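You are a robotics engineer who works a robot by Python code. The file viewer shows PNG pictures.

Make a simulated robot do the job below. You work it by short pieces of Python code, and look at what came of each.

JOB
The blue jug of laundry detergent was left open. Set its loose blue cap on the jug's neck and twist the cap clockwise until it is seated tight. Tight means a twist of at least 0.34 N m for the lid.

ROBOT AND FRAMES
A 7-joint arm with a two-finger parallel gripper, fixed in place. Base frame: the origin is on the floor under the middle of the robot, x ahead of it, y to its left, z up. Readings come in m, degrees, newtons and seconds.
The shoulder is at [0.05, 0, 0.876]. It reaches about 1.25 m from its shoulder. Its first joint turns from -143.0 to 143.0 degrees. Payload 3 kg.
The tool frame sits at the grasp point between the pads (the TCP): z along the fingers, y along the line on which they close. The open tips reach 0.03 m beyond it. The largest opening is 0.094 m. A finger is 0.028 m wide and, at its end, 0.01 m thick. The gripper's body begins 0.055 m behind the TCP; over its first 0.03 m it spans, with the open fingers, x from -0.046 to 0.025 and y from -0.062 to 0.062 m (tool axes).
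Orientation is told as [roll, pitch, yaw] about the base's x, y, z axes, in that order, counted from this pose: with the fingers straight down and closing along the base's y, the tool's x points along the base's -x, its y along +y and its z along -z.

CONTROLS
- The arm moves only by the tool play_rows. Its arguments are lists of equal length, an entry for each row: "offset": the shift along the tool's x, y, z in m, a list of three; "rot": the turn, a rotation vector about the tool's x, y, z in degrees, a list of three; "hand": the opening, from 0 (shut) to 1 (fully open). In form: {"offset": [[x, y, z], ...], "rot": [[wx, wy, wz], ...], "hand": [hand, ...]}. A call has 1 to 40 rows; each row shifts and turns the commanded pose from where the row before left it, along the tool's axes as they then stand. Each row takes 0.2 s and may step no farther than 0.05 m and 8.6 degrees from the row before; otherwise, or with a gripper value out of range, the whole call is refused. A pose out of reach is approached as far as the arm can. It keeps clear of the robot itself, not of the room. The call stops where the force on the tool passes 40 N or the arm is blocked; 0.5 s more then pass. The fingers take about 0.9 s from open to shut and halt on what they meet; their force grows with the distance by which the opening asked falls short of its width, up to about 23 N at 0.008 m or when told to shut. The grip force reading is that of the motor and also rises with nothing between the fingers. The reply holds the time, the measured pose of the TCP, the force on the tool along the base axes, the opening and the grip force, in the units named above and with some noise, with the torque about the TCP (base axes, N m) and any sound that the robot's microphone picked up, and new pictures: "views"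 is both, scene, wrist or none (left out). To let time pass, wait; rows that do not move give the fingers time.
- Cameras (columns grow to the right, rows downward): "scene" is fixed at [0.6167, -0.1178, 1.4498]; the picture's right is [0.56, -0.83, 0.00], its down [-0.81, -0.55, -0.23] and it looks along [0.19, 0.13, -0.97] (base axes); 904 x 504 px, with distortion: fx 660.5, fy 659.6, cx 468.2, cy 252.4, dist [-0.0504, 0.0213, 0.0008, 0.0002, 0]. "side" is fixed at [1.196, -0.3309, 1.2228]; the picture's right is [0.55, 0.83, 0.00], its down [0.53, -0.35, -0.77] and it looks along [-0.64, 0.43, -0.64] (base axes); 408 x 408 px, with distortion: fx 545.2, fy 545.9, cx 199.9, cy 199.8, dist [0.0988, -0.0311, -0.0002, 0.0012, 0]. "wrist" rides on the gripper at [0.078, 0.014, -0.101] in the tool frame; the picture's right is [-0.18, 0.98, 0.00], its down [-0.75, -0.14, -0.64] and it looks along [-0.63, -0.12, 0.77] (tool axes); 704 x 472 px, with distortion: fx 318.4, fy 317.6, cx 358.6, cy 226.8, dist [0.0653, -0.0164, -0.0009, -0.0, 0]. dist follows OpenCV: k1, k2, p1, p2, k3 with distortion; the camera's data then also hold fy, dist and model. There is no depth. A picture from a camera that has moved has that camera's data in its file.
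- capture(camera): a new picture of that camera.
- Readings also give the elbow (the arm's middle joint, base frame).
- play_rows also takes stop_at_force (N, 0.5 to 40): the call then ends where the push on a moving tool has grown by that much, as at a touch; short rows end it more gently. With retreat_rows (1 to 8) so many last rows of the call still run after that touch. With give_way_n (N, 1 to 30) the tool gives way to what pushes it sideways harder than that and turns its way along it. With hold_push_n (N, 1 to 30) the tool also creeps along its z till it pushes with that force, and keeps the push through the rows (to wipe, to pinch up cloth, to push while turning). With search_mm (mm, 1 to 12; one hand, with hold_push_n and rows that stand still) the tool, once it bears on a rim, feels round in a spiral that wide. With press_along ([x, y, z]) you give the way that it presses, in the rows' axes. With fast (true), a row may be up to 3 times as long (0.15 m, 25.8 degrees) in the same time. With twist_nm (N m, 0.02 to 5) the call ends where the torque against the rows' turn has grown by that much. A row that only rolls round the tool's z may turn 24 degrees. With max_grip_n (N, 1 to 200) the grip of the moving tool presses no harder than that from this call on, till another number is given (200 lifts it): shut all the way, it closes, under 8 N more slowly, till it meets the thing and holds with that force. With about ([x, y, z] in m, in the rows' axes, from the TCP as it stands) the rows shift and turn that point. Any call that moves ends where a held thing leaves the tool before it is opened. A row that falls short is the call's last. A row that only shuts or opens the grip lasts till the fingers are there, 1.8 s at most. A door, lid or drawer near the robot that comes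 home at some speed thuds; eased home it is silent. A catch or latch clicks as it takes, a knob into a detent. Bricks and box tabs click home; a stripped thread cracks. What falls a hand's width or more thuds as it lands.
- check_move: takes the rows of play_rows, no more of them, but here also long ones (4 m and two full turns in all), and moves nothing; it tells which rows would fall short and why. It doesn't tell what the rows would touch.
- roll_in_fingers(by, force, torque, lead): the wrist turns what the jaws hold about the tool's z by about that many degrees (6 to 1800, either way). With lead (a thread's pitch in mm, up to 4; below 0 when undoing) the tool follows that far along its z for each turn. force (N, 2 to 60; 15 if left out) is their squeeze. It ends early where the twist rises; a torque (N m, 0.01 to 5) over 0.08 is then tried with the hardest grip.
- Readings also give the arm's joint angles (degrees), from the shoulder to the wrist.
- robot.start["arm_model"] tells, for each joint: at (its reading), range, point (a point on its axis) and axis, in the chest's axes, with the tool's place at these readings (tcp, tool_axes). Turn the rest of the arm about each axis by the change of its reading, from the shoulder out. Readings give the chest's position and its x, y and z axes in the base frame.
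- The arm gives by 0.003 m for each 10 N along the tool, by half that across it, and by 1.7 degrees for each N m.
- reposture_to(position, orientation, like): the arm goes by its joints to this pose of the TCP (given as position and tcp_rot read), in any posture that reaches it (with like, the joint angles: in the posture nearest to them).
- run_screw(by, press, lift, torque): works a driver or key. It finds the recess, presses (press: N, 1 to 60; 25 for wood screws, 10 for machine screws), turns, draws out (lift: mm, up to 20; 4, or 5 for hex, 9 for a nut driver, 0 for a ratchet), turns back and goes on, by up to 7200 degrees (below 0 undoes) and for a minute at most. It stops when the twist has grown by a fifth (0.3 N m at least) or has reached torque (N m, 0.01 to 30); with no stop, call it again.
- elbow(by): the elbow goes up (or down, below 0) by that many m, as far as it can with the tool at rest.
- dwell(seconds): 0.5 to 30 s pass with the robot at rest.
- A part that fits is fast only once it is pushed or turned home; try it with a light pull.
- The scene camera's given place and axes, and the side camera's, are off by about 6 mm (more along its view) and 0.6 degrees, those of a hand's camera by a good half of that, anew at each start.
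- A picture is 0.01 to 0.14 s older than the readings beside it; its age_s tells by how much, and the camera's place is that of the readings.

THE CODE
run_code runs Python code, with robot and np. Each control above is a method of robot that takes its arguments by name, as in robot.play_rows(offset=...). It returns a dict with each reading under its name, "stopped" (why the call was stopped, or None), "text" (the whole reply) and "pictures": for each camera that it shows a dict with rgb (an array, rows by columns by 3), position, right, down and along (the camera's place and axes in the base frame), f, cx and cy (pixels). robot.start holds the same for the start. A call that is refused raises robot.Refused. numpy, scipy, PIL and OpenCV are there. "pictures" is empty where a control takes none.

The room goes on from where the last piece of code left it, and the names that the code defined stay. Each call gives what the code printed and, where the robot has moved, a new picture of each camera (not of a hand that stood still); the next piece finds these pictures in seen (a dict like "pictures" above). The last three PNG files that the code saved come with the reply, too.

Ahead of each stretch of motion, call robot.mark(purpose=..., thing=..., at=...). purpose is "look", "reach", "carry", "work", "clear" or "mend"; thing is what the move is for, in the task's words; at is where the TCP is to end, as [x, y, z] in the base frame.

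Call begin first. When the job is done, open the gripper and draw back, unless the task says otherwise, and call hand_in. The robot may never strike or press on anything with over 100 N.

Request:
begin()

```text
The code runs in /workdir/runs/start0.
time_s: 0.0
position: [0.6464, 0.06, 0.9179]
tcp_rot: [0.0, 0.0, 0.1]
force: [-0.5, -0.3, -0.2]
wrist_torque: [0.0, 0.01, -0.01]
width: 0.0941
grasp_force: 0.2
joint angles: [-3.3, 11.3, -2.7, 23.8, 5.8, 17.0, 2.7]
elbow: [0.4605, 0.0476, 1.357]
chest position: [-0.0009, -0.0009, 0.961]
chest axes: [[1.0, 0.0004, -0.0001], [-0.0004, 1.0, 0.0], [0.0001, 0.0, 1.0]]
at 0 s; pictures: scene, wrist, side
```

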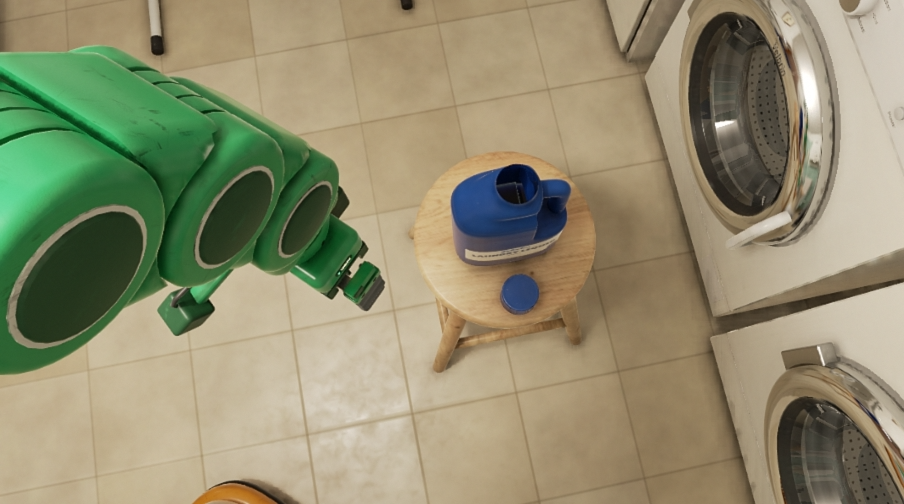

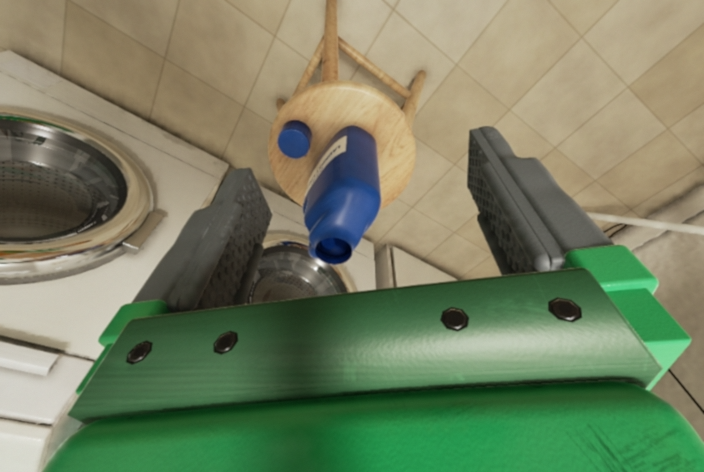

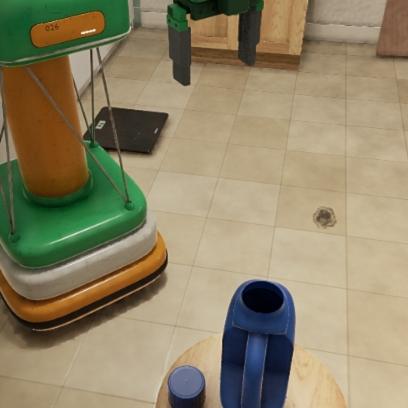

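```python
import cv2, pickle
from PIL import Image
print(robot.start.keys())
for k,v in robot.start.items():
    if k not in('pictures','text'): print(k,v)
P0=robot.start['pictures']
for k,p in P0.items():
    print(k,{a:b for a,b in p.items() if a!='rgb'})
def crop(p,x0,y0,x1,y1,s,name):
    im=Image.fromarray(np.asarray(p['rgb']).astype(np.uint8)).crop((x0,y0,x1,y1))
    im=im.resize((im.width*s,im.height*s),Image.BICUBIC); im.save(name)
crop(P0['scene'],410,140,610,340,5,'a.png')
crop(P0['side'],150,260,330,408,6,'b.png')
crop(P0['wrist'],250,70,430,280,5,'c.png')
```

```text
dict_keys(['stopped', 'text', 'time_s', 'position', 'tcp_rot', 'force', 'wrist_torque', 'width', 'grasp_force', 'joint angles', 'elbow', 'chest position', 'chest axes', 'pictures', 'arm_model'])
stopped None
time_s 0.0
position [0.6464, 0.06, 0.9179]
tcp_rot [0.0, 0.0, 0.1]
force [-0.5, -0.3, -0.2]
wrist_torque [0.0, 0.01, -0.01]
width 0.0941
grasp_force 0.2
joint angles [-3.3, 11.3, -2.7, 23.8, 5.8, 17.0, 2.7]
elbow [0.4605, 0.0476, 1.357]
chest position [-0.0009, -0.0009, 0.961]
chest axes [[1.0, 0.0004, -0.0001], [-0.0004, 1.0, 0.0], [0.0001, 0.0, 1.0]]
arm_model {'at': [-3.33, 11.25, -2.71, 23.79, 5.8, 17.04, 2.69], 'range': [[-141.0, 141.0], [-24.0, 37.0], [-36.0, 36.0], [-17.0, 37.0], [-164.0, 164.0], [-39.0, 39.0], [-172.0, 172.0]], 'point': [[0.0499, 0.0, -0.0848], [0.0971, 0.0027, 0.1561], [0.1876, 0.0119, 0.2921], [0.4596, 0.0502, 0.3942], [0.5232, 0.0532, 0.3428], [0.6467, 0.0591, 0.1535], [0.6467, 0.0591, 0.0935]], 'axis': [[0.0001, 0.0, -1.0], [-0.1744, 2.9949, 0.0001], [1.6602, 0.0967, -1.111], [-0.4412, 3.9631, -0.3144], [0.7777, 0.0368, -0.6275], [-0.1417, 2.9967, 0.0001], [0.0002, 0.0, -1.0]], 'slides': [False, False, False, False, False, False, False], 'tcp': [0.6467, 0.0591, -0.0415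], 'tool_axes': [[-1.0, -0.0004, -0.0002], [-0.0004, 1.0, 0.0], [0.0002, 0.0, -1.0]]}
scene {'position': array([ 0.6167, -0.1178,  1.4498]), 'right': array([ 0.5602, -0.8283,  0.    ]), 'down': array([-0.8058, -0.545 , -0.2318]), 'along': array([ 0.192 ,  0.1298, -0.9728]), 'f': 660.5, 'cx': 468.2, 'cy': 252.4, 'fy': 659.6, 'dist': array([-0.0504,  0.0213,  0.0008,  0.0002,  0.    ]), 'model': 'radial', 'age_s': 0.095}
wrist {'position': array([0.5687, 0.0731, 1.0196]), 'right': array([ 1.800e-01,  9.836e-01, -7.000e-04]), 'down': array([ 0.7537, -0.1375,  0.6427]), 'along': array([ 0.6321, -0.1163, -0.7661]), 'f': 318.4, 'cx': 358.6, 'cy': 226.8, 'fy': 317.6, 'dist': array([ 0.0653, -0.0164, -0.0009, -0.    ,  0.    ]), 'model': 'radial', 'age_s': 0.03}
side {'position': array([ 1.196 , -0.3309,  1.2228]), 'right': array([0.5544, 0.8322, 0.    ]), 'down': array([ 0.5284, -0.352 , -0.7725]), 'along': array([-0.6429,  0.4283, -0.635 ]), 'f': 545.2, 'cx': 199.9, 'cy': 199.8, 'fy': 545.9, 'dist': array([ 0.0988, -0.0311, -0.0002,  0.0012,  0.    ]), 'model': 'radial', 'age_s': 0.089}
at 0 s; pictures: a.png, b.png, c.png
```

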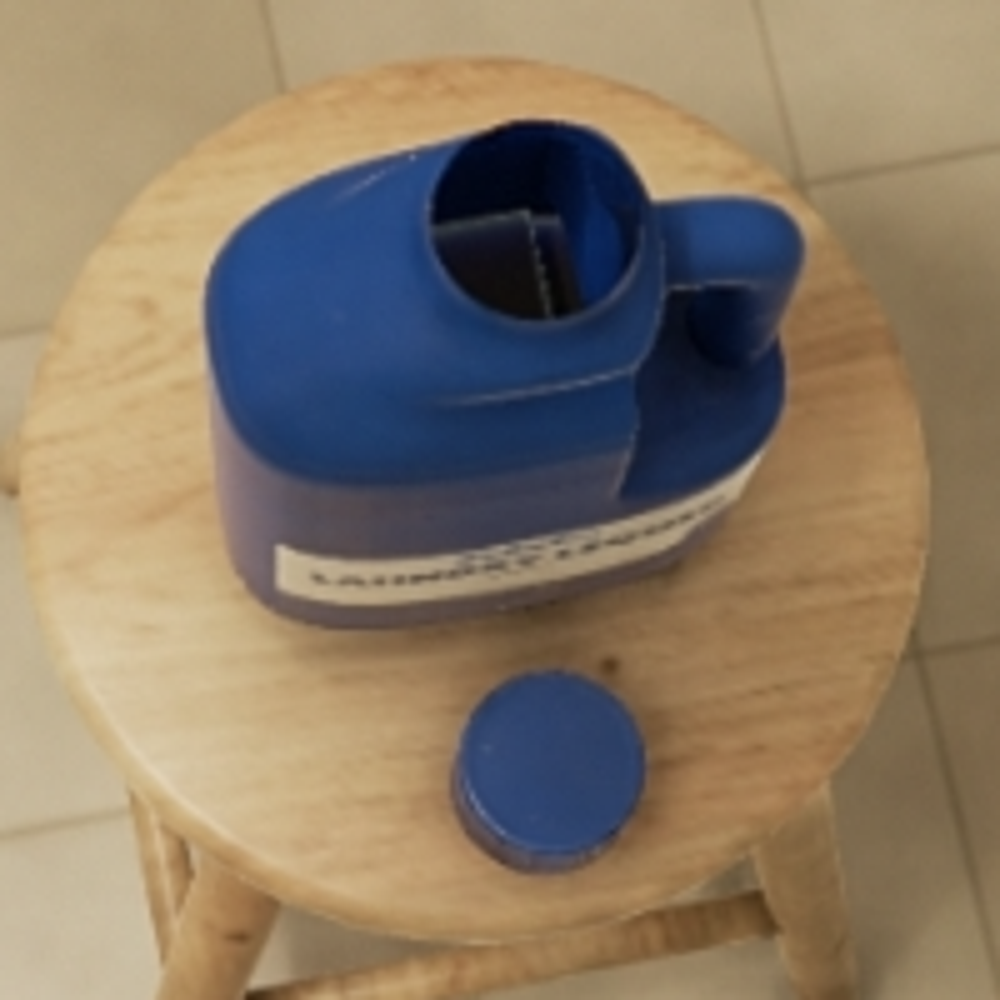

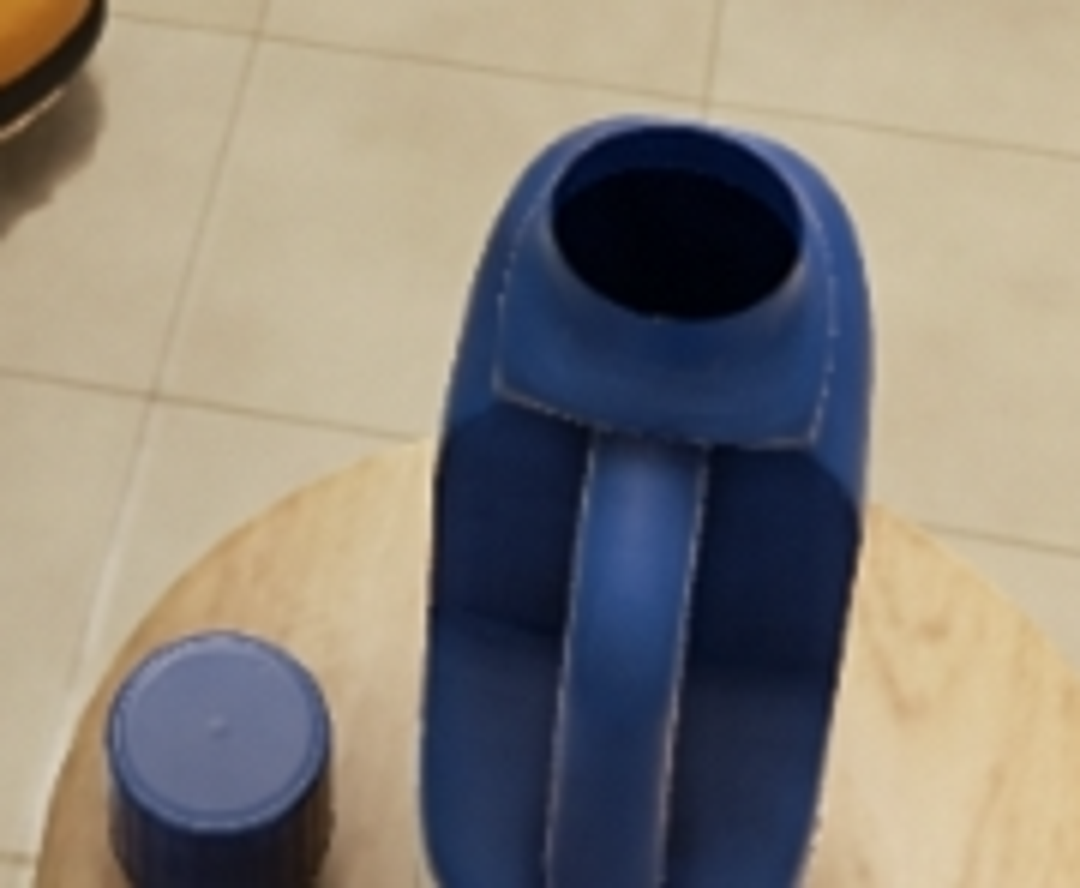

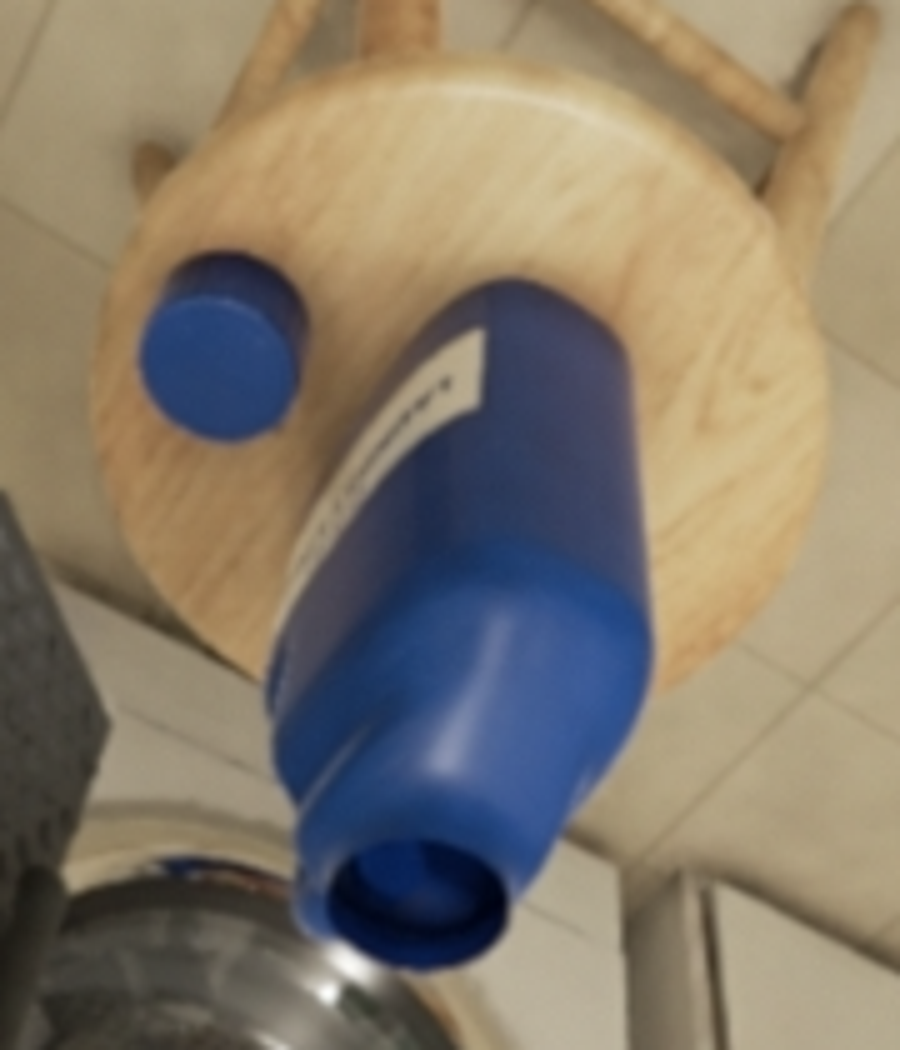

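```python
from scipy.optimize import least_squares
from scipy.spatial.transform import Rotation as Rot
def Kd(p): return np.array([[p['f'],0,p['cx']],[0,p.get('fy',p['f']),p['cy']],[0,0,1.]]),np.array(p['dist'],float)
def Rc(p):
    M=np.array([p['right'],p['down'],p['along']],float); u,s,vt=np.linalg.svd(M); return u@vt
def ray(p,uv):
    K,d=Kd(p); n=cv2.undistortPoints(np.array([[uv]],float),K,d)[0,0]
    v=Rc(p).T@np.array([n[0],n[1],1]); return np.array(p['position'],float),v/np.linalg.norm(v)
def proj(p,X):
    K,d=Kd(p); X=np.atleast_2d(X); Y=(X-p['position'])@Rc(p).T
    return cv2.projectPoints(Y,np.zeros(3),np.zeros(3),K,d)[0][:,0]
def tri(obs):
    A=np.zeros((3,3));b=np.zeros(3)
    for p,uv in obs:
        o,v=ray(p,uv);M=np.eye(3)-np.outer(v,v);A+=M;b+=M@o
    X=np.linalg.solve(A,b)
    return X,[np.round(proj(p,X)[0]-uv,1) for p,uv in obs]
def onz(p,uv,z):
    o,v=ray(p,uv); return o+v*(z-o[2])/v[2]
sc=lambda x,y:(410+x/5-.5,140+y/5-.5)
sd=lambda x,y:(150+x/6-.5,260+y/6-.5)
wr=lambda x,y:(250+x/5-.5,70+y/5-.5)
S,D,W=P0['scene'],P0['side'],P0['wrist']
cap=[(S,sc(553,762)),(D,sd(219,729)),(W,wr(219,367))]
neck=[(S,sc(538,222)),(D,sd(678,222)),(W,wr(418,903))]
for n,o in(('cap',cap),('neck',neck)):
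    print(n,tri(o))
    for i in range(3): print('   ',tri([o[j] for j in range(3) if j!=i]))
Xc=tri(cap)[0];Xn=tri(neck)[0]
print('cap diam',np.linalg.norm(onz(S,sc(461,762),Xc[2])-onz(S,sc(646,762),Xc[2])),np.linalg.norm(onz(D,sd(107,731),Xc[2])-onz(D,sd(331,731),Xc[2])),np.linalg.norm(onz(W,wr(140,360),Xc[2])-onz(W,wr(300,375),Xc[2])))
print('neck diam',np.linalg.norm(onz(S,sc(428,222),Xn[2])-onz(S,sc(648,222),Xn[2])),np.linalg.norm(onz(D,sd(550,215),Xn[2])-onz(D,sd(806,230),Xn[2])))
```

```text
cap (array([ 0.79721034, -0.08770302,  0.48665296]), [array([-0.3,  2. ]), array([1.5, 0.2]), array([-0.2,  0.9])])
    (array([ 0.79560345, -0.08815161,  0.48538575]), [array([ 0.7, -0. ]), array([-0.6, -0.2])])
    (array([ 0.79939114, -0.08739695,  0.48166736]), [array([0. , 1.3]), array([0.8, 0.8])])
    (array([ 0.79843173, -0.08862367,  0.4904201 ]), [array([0.8, 1.2]), array([ 1.4, -0.4])])
neck (array([ 0.86708326, -0.01852159,  0.70075112]), [array([-0.4, -0.1]), array([0.2, 0.1]), array([-0.5,  0. ])])
    (array([ 0.86689183, -0.01819647,  0.70072658]), [array([ 0.3, -0.1]), array([-0.3, -0.1])])
    (array([ 0.86789966, -0.01849982,  0.69957167]), [array([-0.1, -0.3]), array([-0.3, -0.2])])
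    (array([ 0.86707723, -0.01902659,  0.70128887]), [array([-0. , -0.1]), array([-0.1,  0. ])])
cap diam 0.0547359951873677 0.05610801349168543 0.05615361168987288
neck diam 0.05267826431174483 0.05235618051450118
at 0 s; pictures: none, as the robot has not moved
```

```python
def avg(cam,n=6):
    ims=[]
    for i in range(n):
        r=robot.capture(camera=cam); p=r['pictures'][cam]; ims.append(np.asarray(p['rgb'],float))
    p=dict(p); p['rgb']=np.mean(ims,0); return p
A0={c:avg(c) for c in('scene','side','wrist')}
print(A0['wrist']['position'],A0['wrist']['along'])
crop(A0['scene'],140,130,410,350,4,'a.png')
crop(A0['side'],140,0,290,100,7,'b.png')
crop(A0['wrist'],0,0,704,472,2,'c.png')
```

```text
[0.5687 0.0731 1.0196] [ 0.6321 -0.1163 -0.7661]
at 0 s; pictures: a.png, b.png, c.png
```

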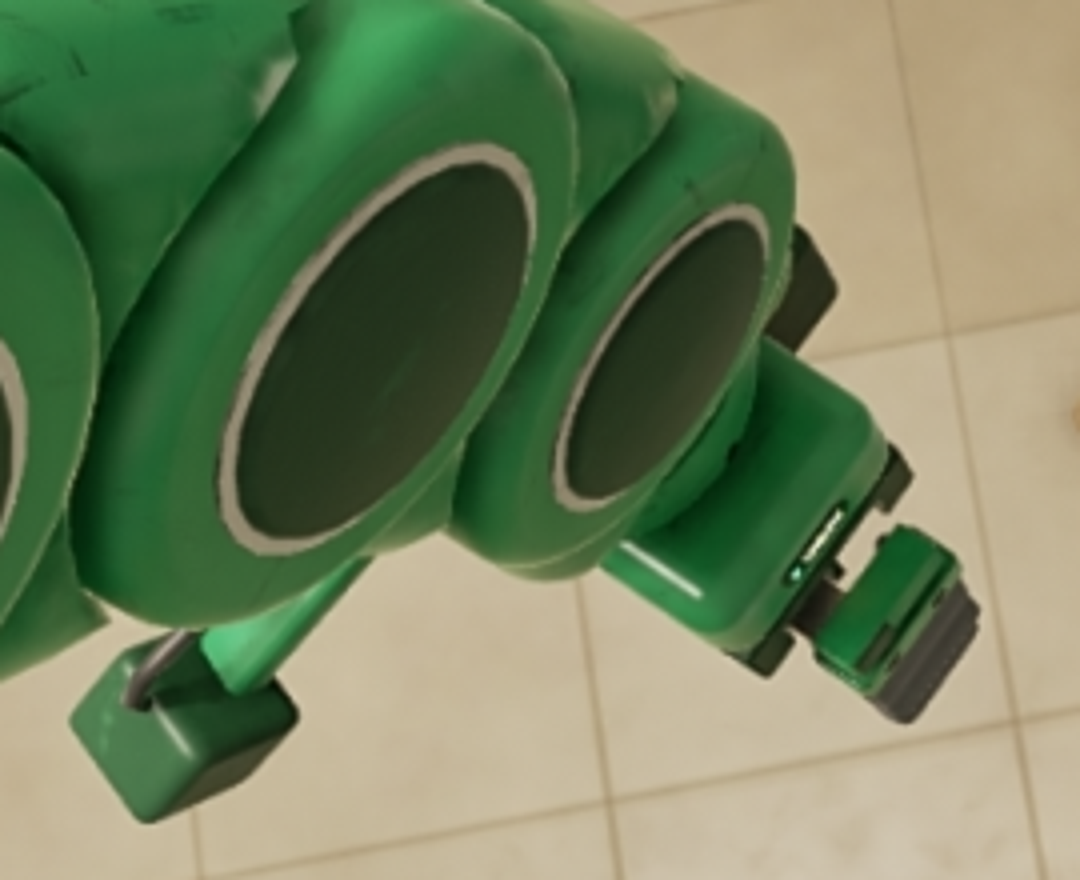

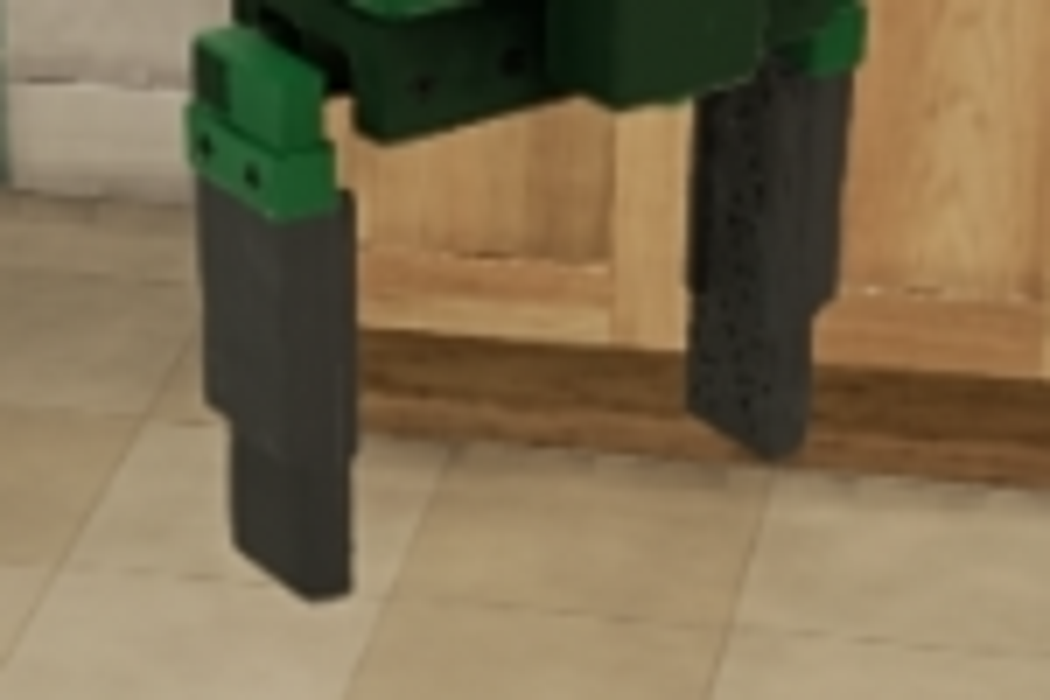

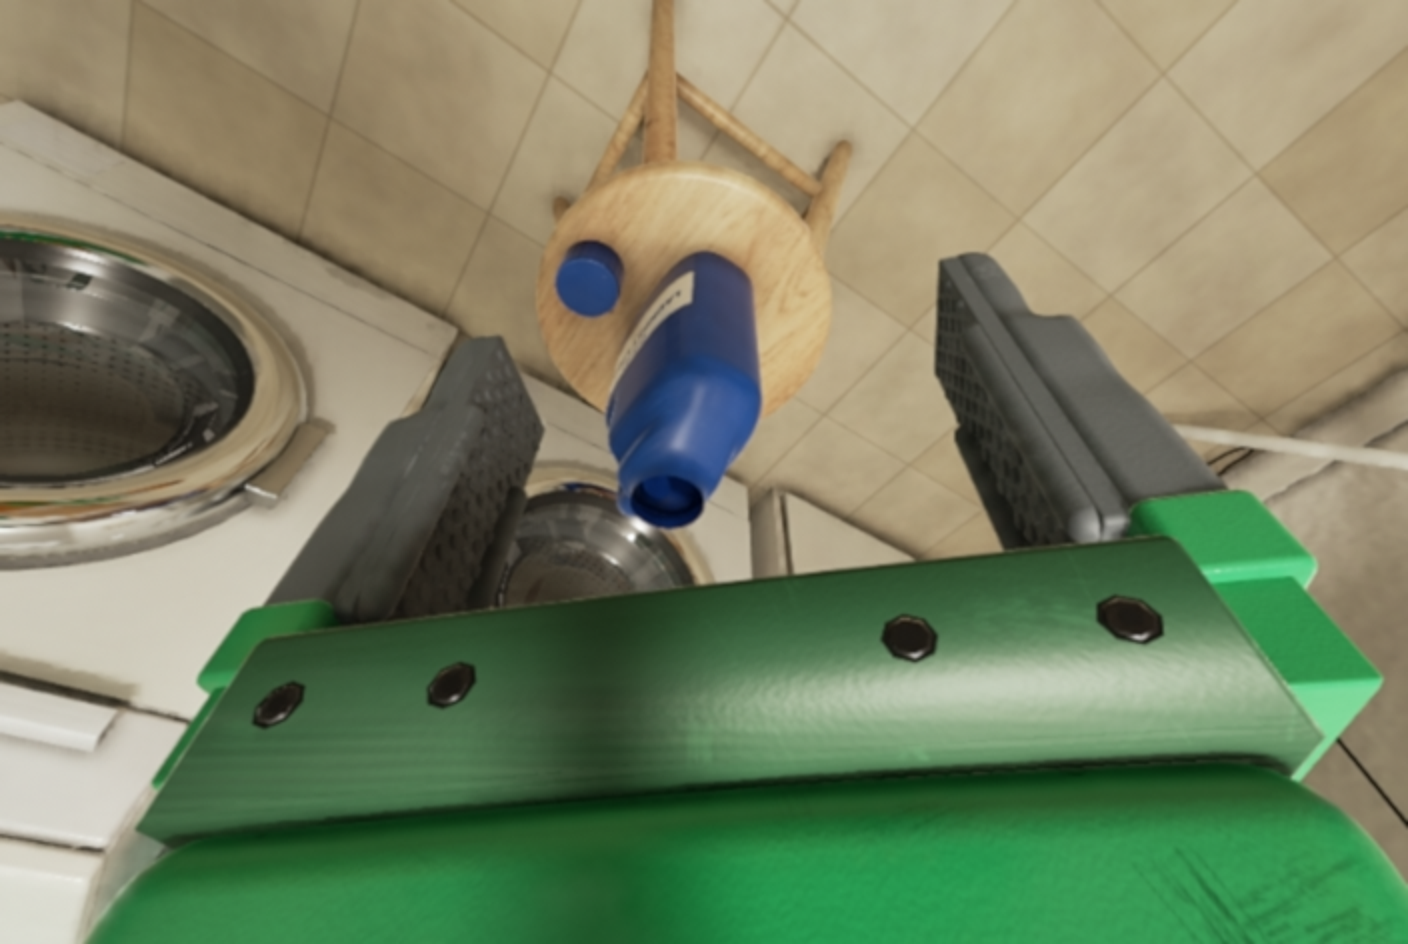

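```python
S,D,W=A0['scene'],A0['side'],A0['wrist']
def onpl(p,uv,ax,val):
    o,v=ray(p,uv); return o+v*(val-o[ax])/v[ax]
g=lambda x,y:(140+x/4-.5,130+y/4-.5)
c3=onpl(S,g(662,357),0,0.6467);print('disc3',c3)
for yy in(0.0,0.01,0.02):
    print(yy,onpl(S,g(662,357),1,yy),onpl(S,g(377,350),1,yy),onpl(S,(77,277),1,yy))
    c=onpl(S,g(662,357),1,yy)
    print('  ring r',[round(np.linalg.norm(onpl(S,g(*q),1,yy)-c),4) for q in[(740,204),(590,512),(773,250),(553,470)]])
    print('  outer',[np.round(onpl(S,g(*q),1,yy+0.008)-c,4) for q in[(795,180),(770,120),(540,578),(470,550)]])
print('box',onpl(S,g(838,288),0,0.6464+0.046))
for z in(1.0,1.02,1.04): print('body',z,onz(S,g(868,405),z),onz(S,g(720,630),z))
# top-down rectified views
def rect(p,z,cx,cy,half,n=900):
    xs=np.linspace(cx+half,cx-half,n);ys=np.linspace(cy+half,cy-half,n)
    X,Y=np.meshgrid(xs,ys,indexing='ij');uv=proj(p,np.c_[X.ravel(),Y.ravel(),np.full(n*n,z)]).reshape(n,n,2).astype(np.float32)
    return cv2.remap(np.asarray(p['rgb'],np.float32),uv[...,0],uv[...,1],cv2.INTER_CUBIC).clip(0,255).astype(np.uint8)
crop(S,410,140,610,340,5,'a.png')
crop(D,150,260,360,408,6,'b.png')
crop(W,250,70,430,280,5,'c.png')
```

```text
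disc3 [ 0.6467     -0.0023936   1.14440191]
0.0 [0.64732222 0.         1.13806776] [0.62587155 0.         1.20134566] [0.58269971 0.         1.25958051]
  ring r [np.float64(0.0221), np.float64(0.0239), np.float64(0.0217), np.float64(0.0201)]
  outer [array([ 0.0316,  0.008 , -0.0206]), array([ 0.0326,  0.008 , -0.0009]), array([-0.0304,  0.008 , -0.0348]), array([-0.0326,  0.008 , -0.0086])]
0.01 [0.64992173 0.01       1.11160492] [0.62665011 0.01       1.18025446] [0.57981344 0.01       1.24343284]
  ring r [np.float64(0.024), np.float64(0.0259), np.float64(0.0236), np.float64(0.0218)]
  outer [array([ 0.0339,  0.008 , -0.0205]), array([0.035 , 0.008 , 0.0007]), array([-0.033 ,  0.008 , -0.0359]), array([-0.0353,  0.008 , -0.0077])]
0.02 [0.65252124 0.02       1.08514208] [0.62742868 0.02       1.15916326] [0.57692717 0.02       1.22728518]
  ring r [np.float64(0.0259), np.float64(0.0279), np.float64(0.0254), np.float64(0.0235)]
  outer [array([ 0.0363,  0.008 , -0.0205]), array([0.0374, 0.008 , 0.0023]), array([-0.0356,  0.008 , -0.0369]), array([-0.0381,  0.008 , -0.0067])]
box [0.6924     0.04140359 0.97741168]
body 1.0 [0.67430767 0.01645246 1.        ] [0.62728837 0.01380195 1.        ]
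body 1.02 [0.67174619 0.01048303 1.02      ] [0.62681756 0.00795037 1.02      ]
body 1.04 [0.66918471 0.00451361 1.04      ] [0.62634676 0.0020988  1.04      ]
at 0 s; pictures: a.png, b.png, c.png
```

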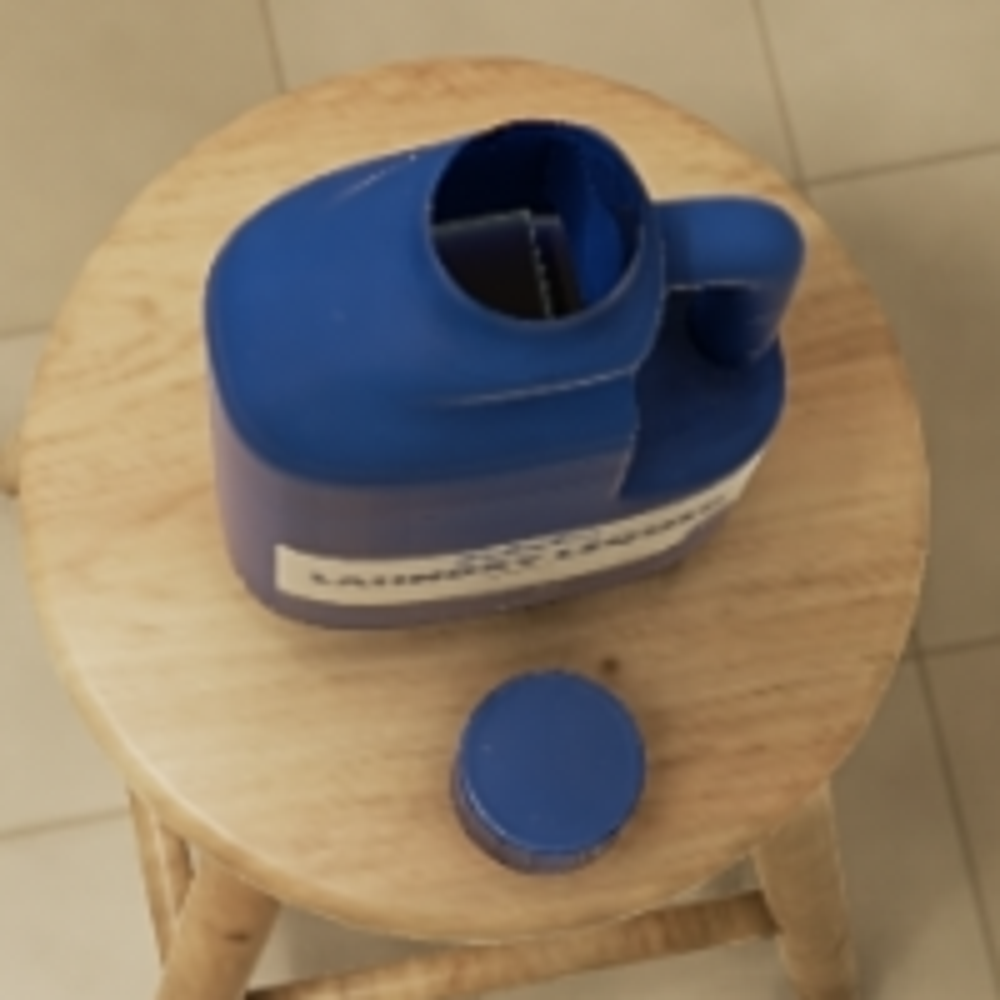

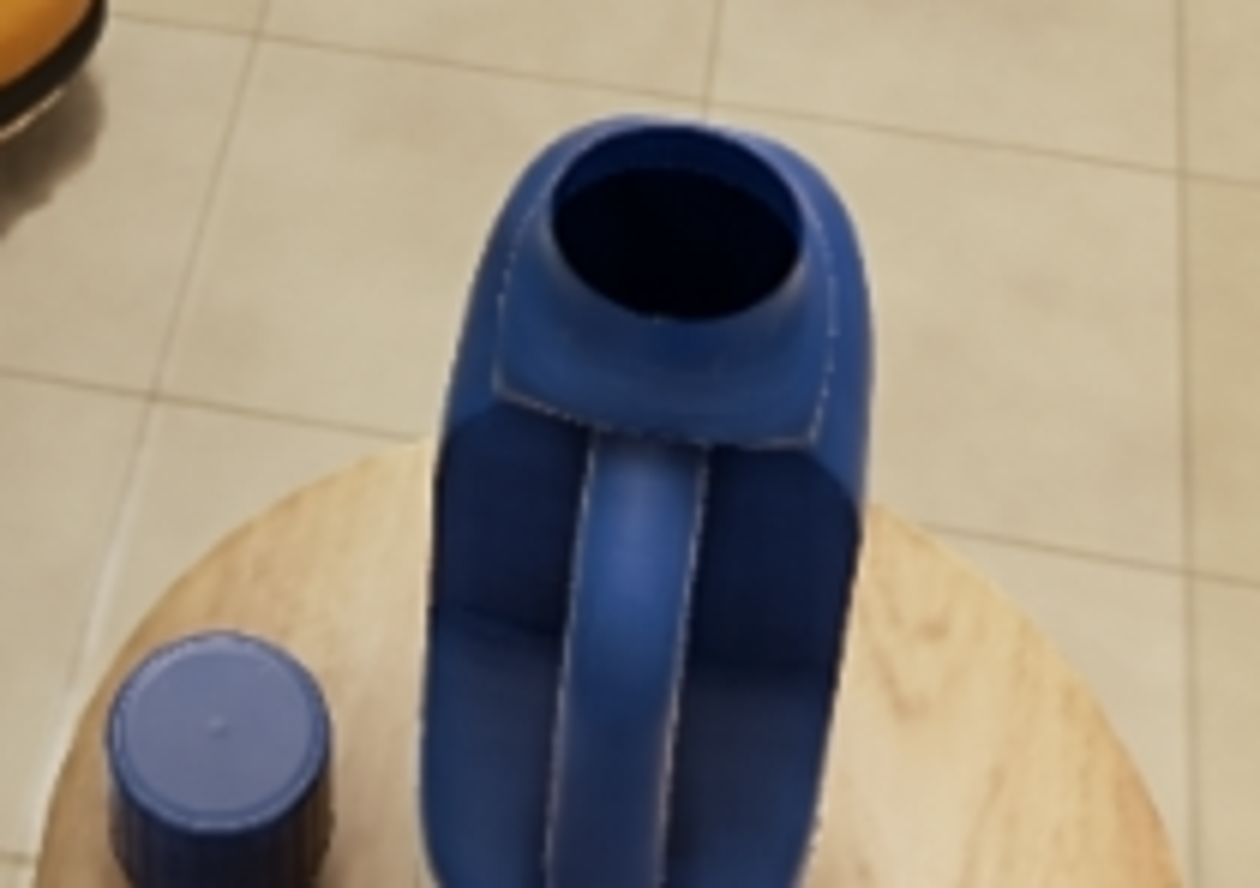

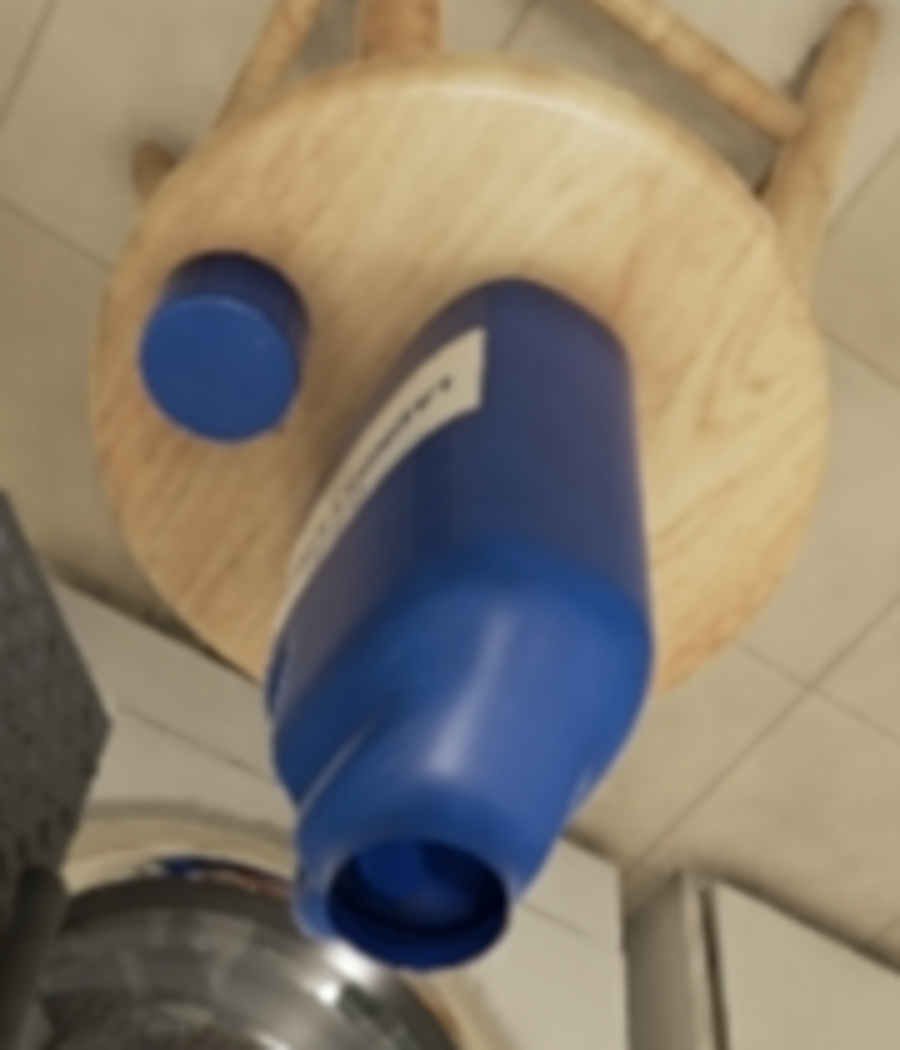

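```python
pts={'upper corner':[(S,sc(637,370)),(D,sd(495,388))],
'shoulder corner':[(S,sc(637,440)),(D,sd(445,437))],
'step':[(S,sc(620,497)),(D,sd(428,605))],
'label top':[(S,sc(277,545)),(W,wr(480,408))],
'label bot':[(S,sc(277,592)),(W,wr(485,328))],
'handle root':[(S,sc(667,288)),(D,sd(592,435))],
'knot':[(S,sc(610,664)),(W,wr(283,428))]}
for k,o in pts.items(): print(k,tri(o))
zu=tri(pts['upper corner'])[0][2]
a=onz(D,sd(495,388),zu);b=onz(D,sd(812,442),zu);print(a,b,np.linalg.norm(a-b),np.degrees(np.arctan2(*(b-a)[[1,0]])))
# stool rim
rimS=[sc(*q) for q in[(20,480),(60,310),(150,180),(290,90),(470,57),(660,97),(810,200),(900,350),(930,510),(900,670),(830,785),(700,890),(500,942),(300,905),(130,785),(50,640)]]
rimW=[wr(*q) for q in[(90,400),(110,270),(190,155),(320,75),(460,52),(620,90),(750,190),(815,320),(828,430),(790,570),(700,670),(200,630),(120,520)]]
rimD=[sd(*q) for q in[(35,880),(80,730),(190,580),(310,485),(420,440),(880,505),(1000,580),(1100,700),(1180,860)]]
def fitc(obs,x0):
    def f(x): return np.concatenate([[np.linalg.norm(onz(p,uv,x[2])[:2]-x[:2])-x[3] for uv in L] for p,L in obs])
    r=least_squares(f,x0);return r.x,np.std(r.fun)
print('stool',fitc([(S,rimS),(W,rimW),(D,rimD)],[.86,0,.45,.14]))
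# cap height
for z in(0.44,0.445,0.45,0.455,0.46):
    ct=[onz(p,uv,0.4867) for p,uv in cap]
    print(z,np.linalg.norm(onz(S,sc(535,873),z)[:2]-ct[0][:2]),np.linalg.norm(onz(W,wr(228,251),z)[:2]-ct[2][:2]))
for z in (0.45,):
    print([np.round(onz(S,sc(*q),z),4) for q in[(280,615),(350,630),(450,622),(550,603),(650,577),(690,555)]])
```

```text
upper corner (array([ 0.8593965 , -0.05699925,  0.66662596]), [array([0.5, 0.8]), array([ 0.9, -0.2])])
shoulder corner (array([ 0.85083235, -0.06432414,  0.64572619]), [array([0. , 0.1]), array([ 0.1, -0. ])])
step (array([ 0.85118748, -0.06622448,  0.58797358]), [array([0.4, 0.7]), array([ 0.8, -0.2])])
label top (array([0.79663173, 0.00951824, 0.54958797]), [array([-0. , -0.2]), array([-0.1, -0.1])])
label bot (array([0.7963449 , 0.00961921, 0.49046621]), [array([-0., -0.]), array([-0., -0.])])
handle root (array([ 0.88123364, -0.05052074,  0.66976438]), [array([-0.2, -0.3]), array([-0.3,  0.1])])
knot (array([ 0.84403175, -0.0831587 ,  0.44212262]), [array([0. , 0.3]), array([0.2, 0.2])])
[ 0.85906139 -0.05817126  0.66662596] [ 0.90562872 -0.01194235  0.66662596] 0.06561728927299962 44.79104902578028
stool (array([ 0.86752126, -0.01598621,  0.44120796,  0.14603247]), np.float64(0.0020085924584817122))
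0.44 0.026562820908788302 0.023227002689552086
0.445 0.02730286501831607 0.025193644580678166
0.45 0.028046063729860904 0.02719888130316384
0.455 0.028792172759718286 0.029234772183115355
0.46 0.02954097159313668 0.031295335253400114
[array([0.7983, 0.0101, 0.45  ]), array([ 0.8065, -0.0106,  0.45  ]), array([ 0.826 , -0.0348,  0.45  ]), array([ 0.8485, -0.0572,  0.45  ]), array([ 0.8729, -0.0785,  0.45  ]), array([ 0.8858, -0.085 ,  0.45  ])]
at 0 s; pictures: none, as the robot has not moved
```

```python
R0=np.diag([-1.,1,-1])
def Rof(rpy): return Rot.from_euler('xyz',rpy,degrees=True).as_matrix()@R0
def rows_from(p,R,poses):
    off=[];rot=[]
    p=np.array(p,float)
    for q,Q in poses:
        off.append((R.T@(np.array(q)-p)).tolist());rot.append(np.degrees(Rot.from_matrix(R.T@Q).as_rotvec()).tolist());p=np.array(q,float);R=Q
    return off,rot
def ease(n):
    t=np.arange(1,n+1)/n; return 0.5*t+0.5*(3*t*t-2*t**3)
def show(r):
    print({k:r[k] for k in r if k not in('pictures','text','chest position','chest axes')})
nj=np.array([np.cos(np.radians(44.8)),np.sin(np.radians(44.8)),0])
st=robot.start
p0=np.array(st['position']);H1=np.array([0.797,-0.088,0.66])-0.018*nj
ctrl=np.array([H1[0]-0.01,H1[1]+0.005,0.84])
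poses=[]
for s in ease(13):
    q=(1-s)**2*p0+2*s*(1-s)*ctrl+s*s*H1
    u=min(1,s/0.8)
    poses.append((q,Rof([0,0,0.1+44.7*u])))
off,rot=rows_from(p0,Rof(st['tcp_rot']),poses)
print(np.linalg.norm(off,axis=1).round(3),np.linalg.norm(rot,axis=1).round(1))
more=[([0.797,-0.088,0.492],Rof([0,0,44.8])),([0.785,-0.10,0.77],Rof([0,0,44.8])),([0.867,-0.018,0.76],Rof([0,0,160])),([0.867,-0.018,0.725],Rof([0,0,160])),([0.867,-0.018,0.725],Rof([0,0,0])),([0.867,-0.018,0.725],Rof([0,0,-165]))]
o2,r2=rows_from(p0,Rof(st['tcp_rot']),poses+more)
print(robot.check_move(offset=o2,rot=r2,hand=[0.9]*len(o2))['text'])
```

```text
[0.02  0.025 0.029 0.031 0.032 0.033 0.032 0.031 0.03  0.028 0.025 0.022
 0.017] [2.6 3.5 4.1 4.7 5.1 5.3 5.4 5.3 5.1 3.7 0.  0.  0. ]
every row is in reach
at 0 s; pictures: scene, wrist, side
```

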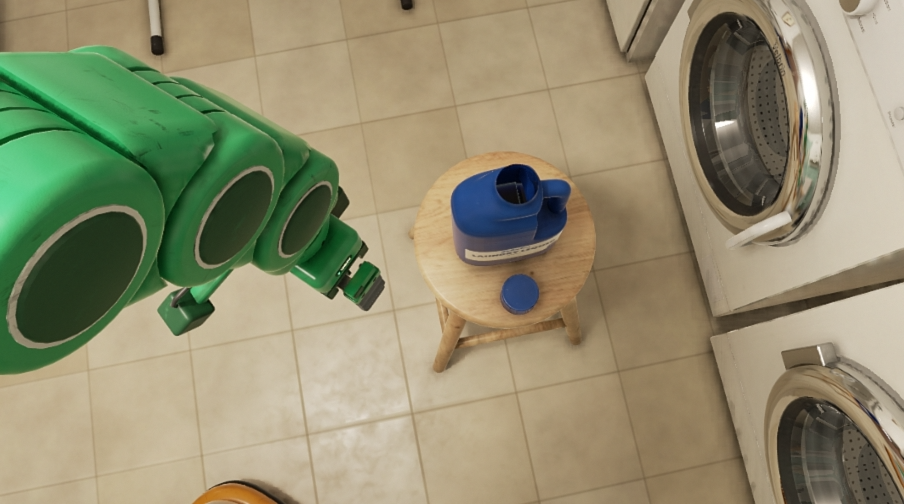

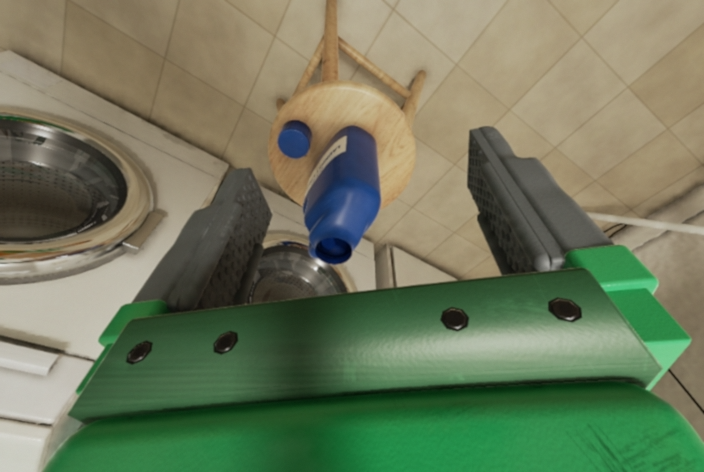

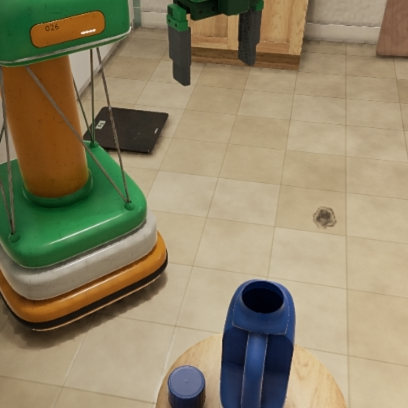

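```python
robot.mark(purpose="reach",thing="blue cap",at=[0.797,-0.088,0.492])
r=robot.play_rows(offset=off,rot=rot,hand=[1.0]*len(off))
show(r); cmd=poses[-1]; print(cmd[0])
r1=r
A1={c:avg(c,4) for c in('scene','side','wrist')}
crop(A1['side'],60,0,360,408,3,'b.png')
crop(A1['wrist'],0,0,704,472,2,'c.png')
```

```text
{'stopped': None, 'time_s': 3.1, 'position': [0.7851, -0.1037, 0.66], 'tcp_rot': [0.2, 0.0, 44.7], 'force': [-0.3, 0.2, -0.2], 'wrist_torque': [-0.01, 0.01, 0.02], 'width': 0.0941, 'grasp_force': 0.0, 'joint angles': [-0.5, 24.6, 7.0, 14.4, -5.0, 16.2, -54.1], 'elbow': [0.6086, -0.0762, 1.1027], "joints allow a turn about the tool's z of": [240.0, -120.0]}
[ 0.78422773 -0.10068342  0.66      ]
at 3 s; pictures: scene, wrist, side, b.png, c.png
```

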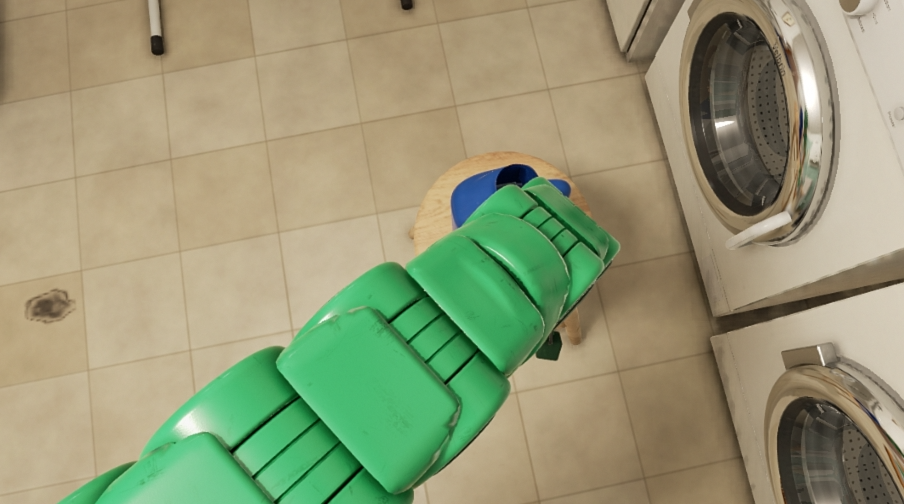

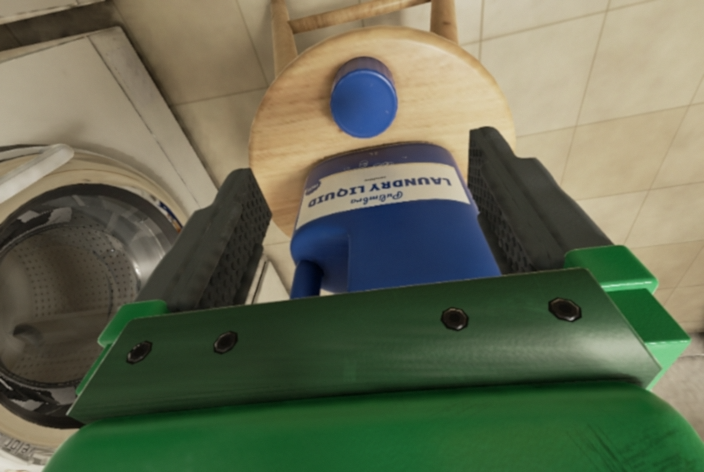

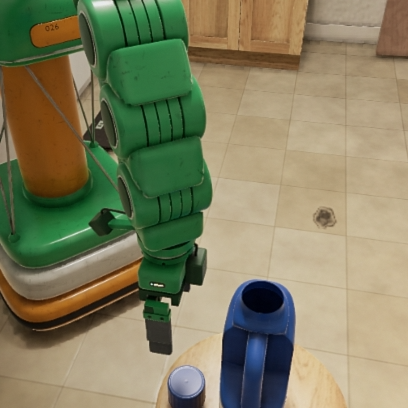

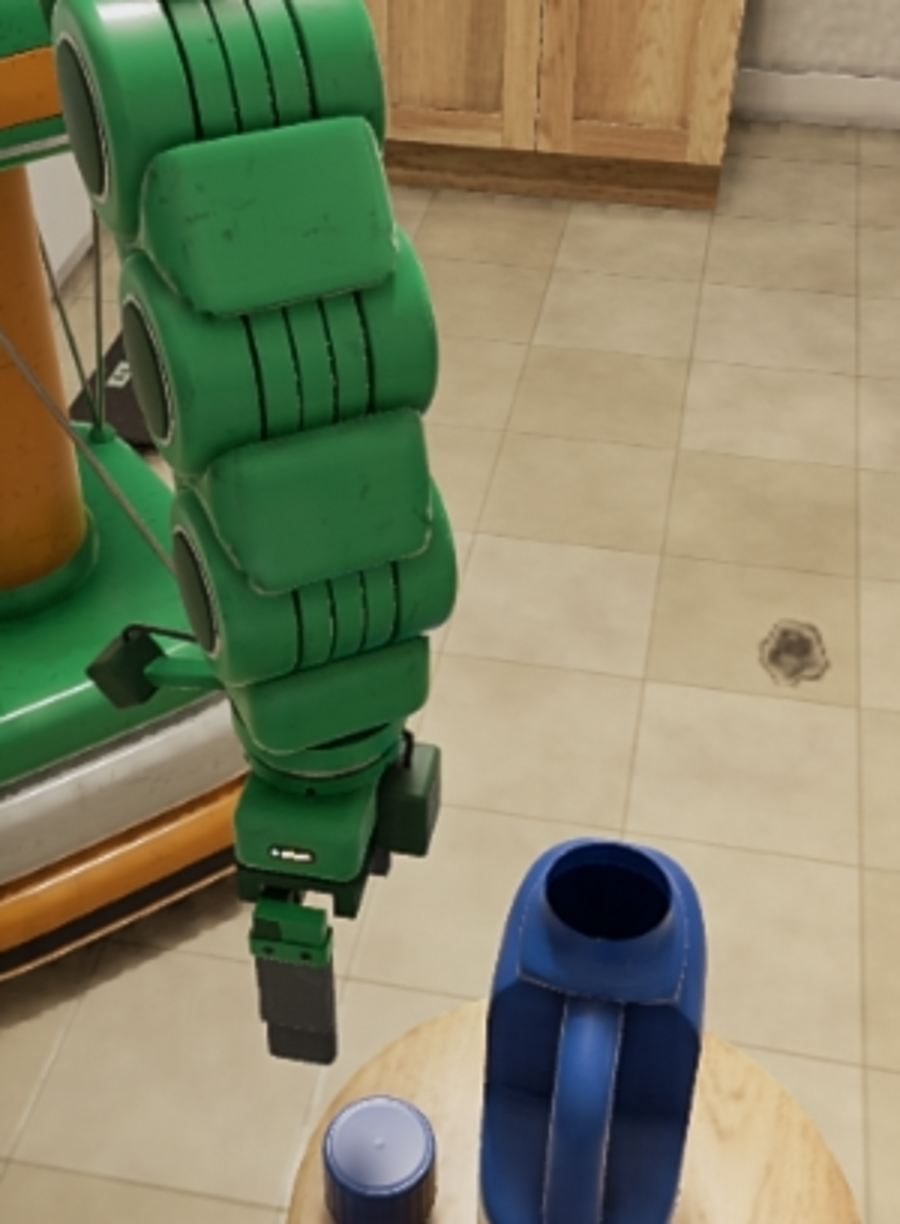

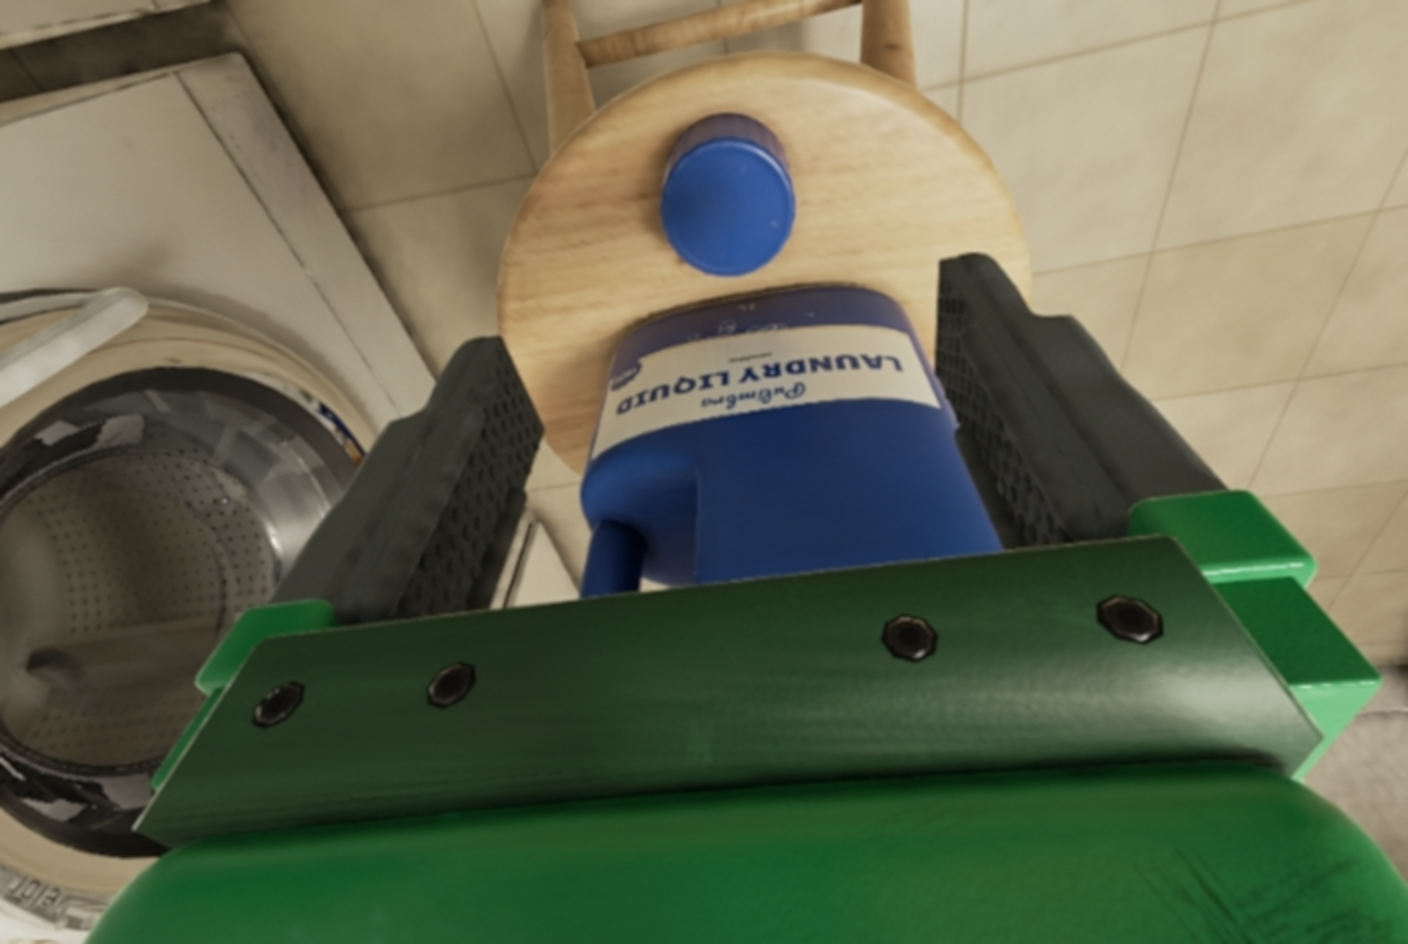

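```python
r=robot.capture(camera='wrist');show(r)
W1=A1['wrist'];D1=A1['side']
print(W1['position'],W1['along'])
crop(W1,320,45,410,150,10,'a.png')
crop(D1,130,230,220,408,6,'b.png')
tj=np.array([-nj[1],nj[0],0])
def ont(p,uv,P,t):
    o,v=ray(p,uv);s=((P+t*tj-o)@tj)/(v@tj);X=o+s*v;return np.round([(X-P)@nj,(X-P)[2]],4)
P=np.array(r['position'])
h=lambda x,y:(60+x/3-.5,y/3-.5)
print('housing',ont(D1,h(457,580),P,0.003),'link',ont(D1,h(429,690),P,0.0),'box',ont(D1,h(441,760),P,0.015),ont(D1,h(427,853),P,-0.015),'disc2',ont(D1,h(437,350),P,0.015))
print('tip',ont(D1,h(271,1058),P,-0.057),ont(D1,h(334,1063),P,-0.057))
Pc=np.array([0.797,-0.088,0.492])
print('jug wall',[ont(D1,h(*q),Pc,0) for q in[(481,1150),(487,1010),(500,930),(520,880)]])
print('cap',ont(D1,h(379,1146),Pc,0))
```

```text
{'stopped': None, 'taken': ''}
[ 0.719  -0.1478  0.7599] [ 0.5302  0.3605 -0.7674]
Traceback (most recent call last):
  File "code8", line 10, in <module>
    P=np.array(r['position'])
               ~^^^^^^^^^^^^
KeyError: 'position'
at 3 s; pictures: a.png, b.png
```

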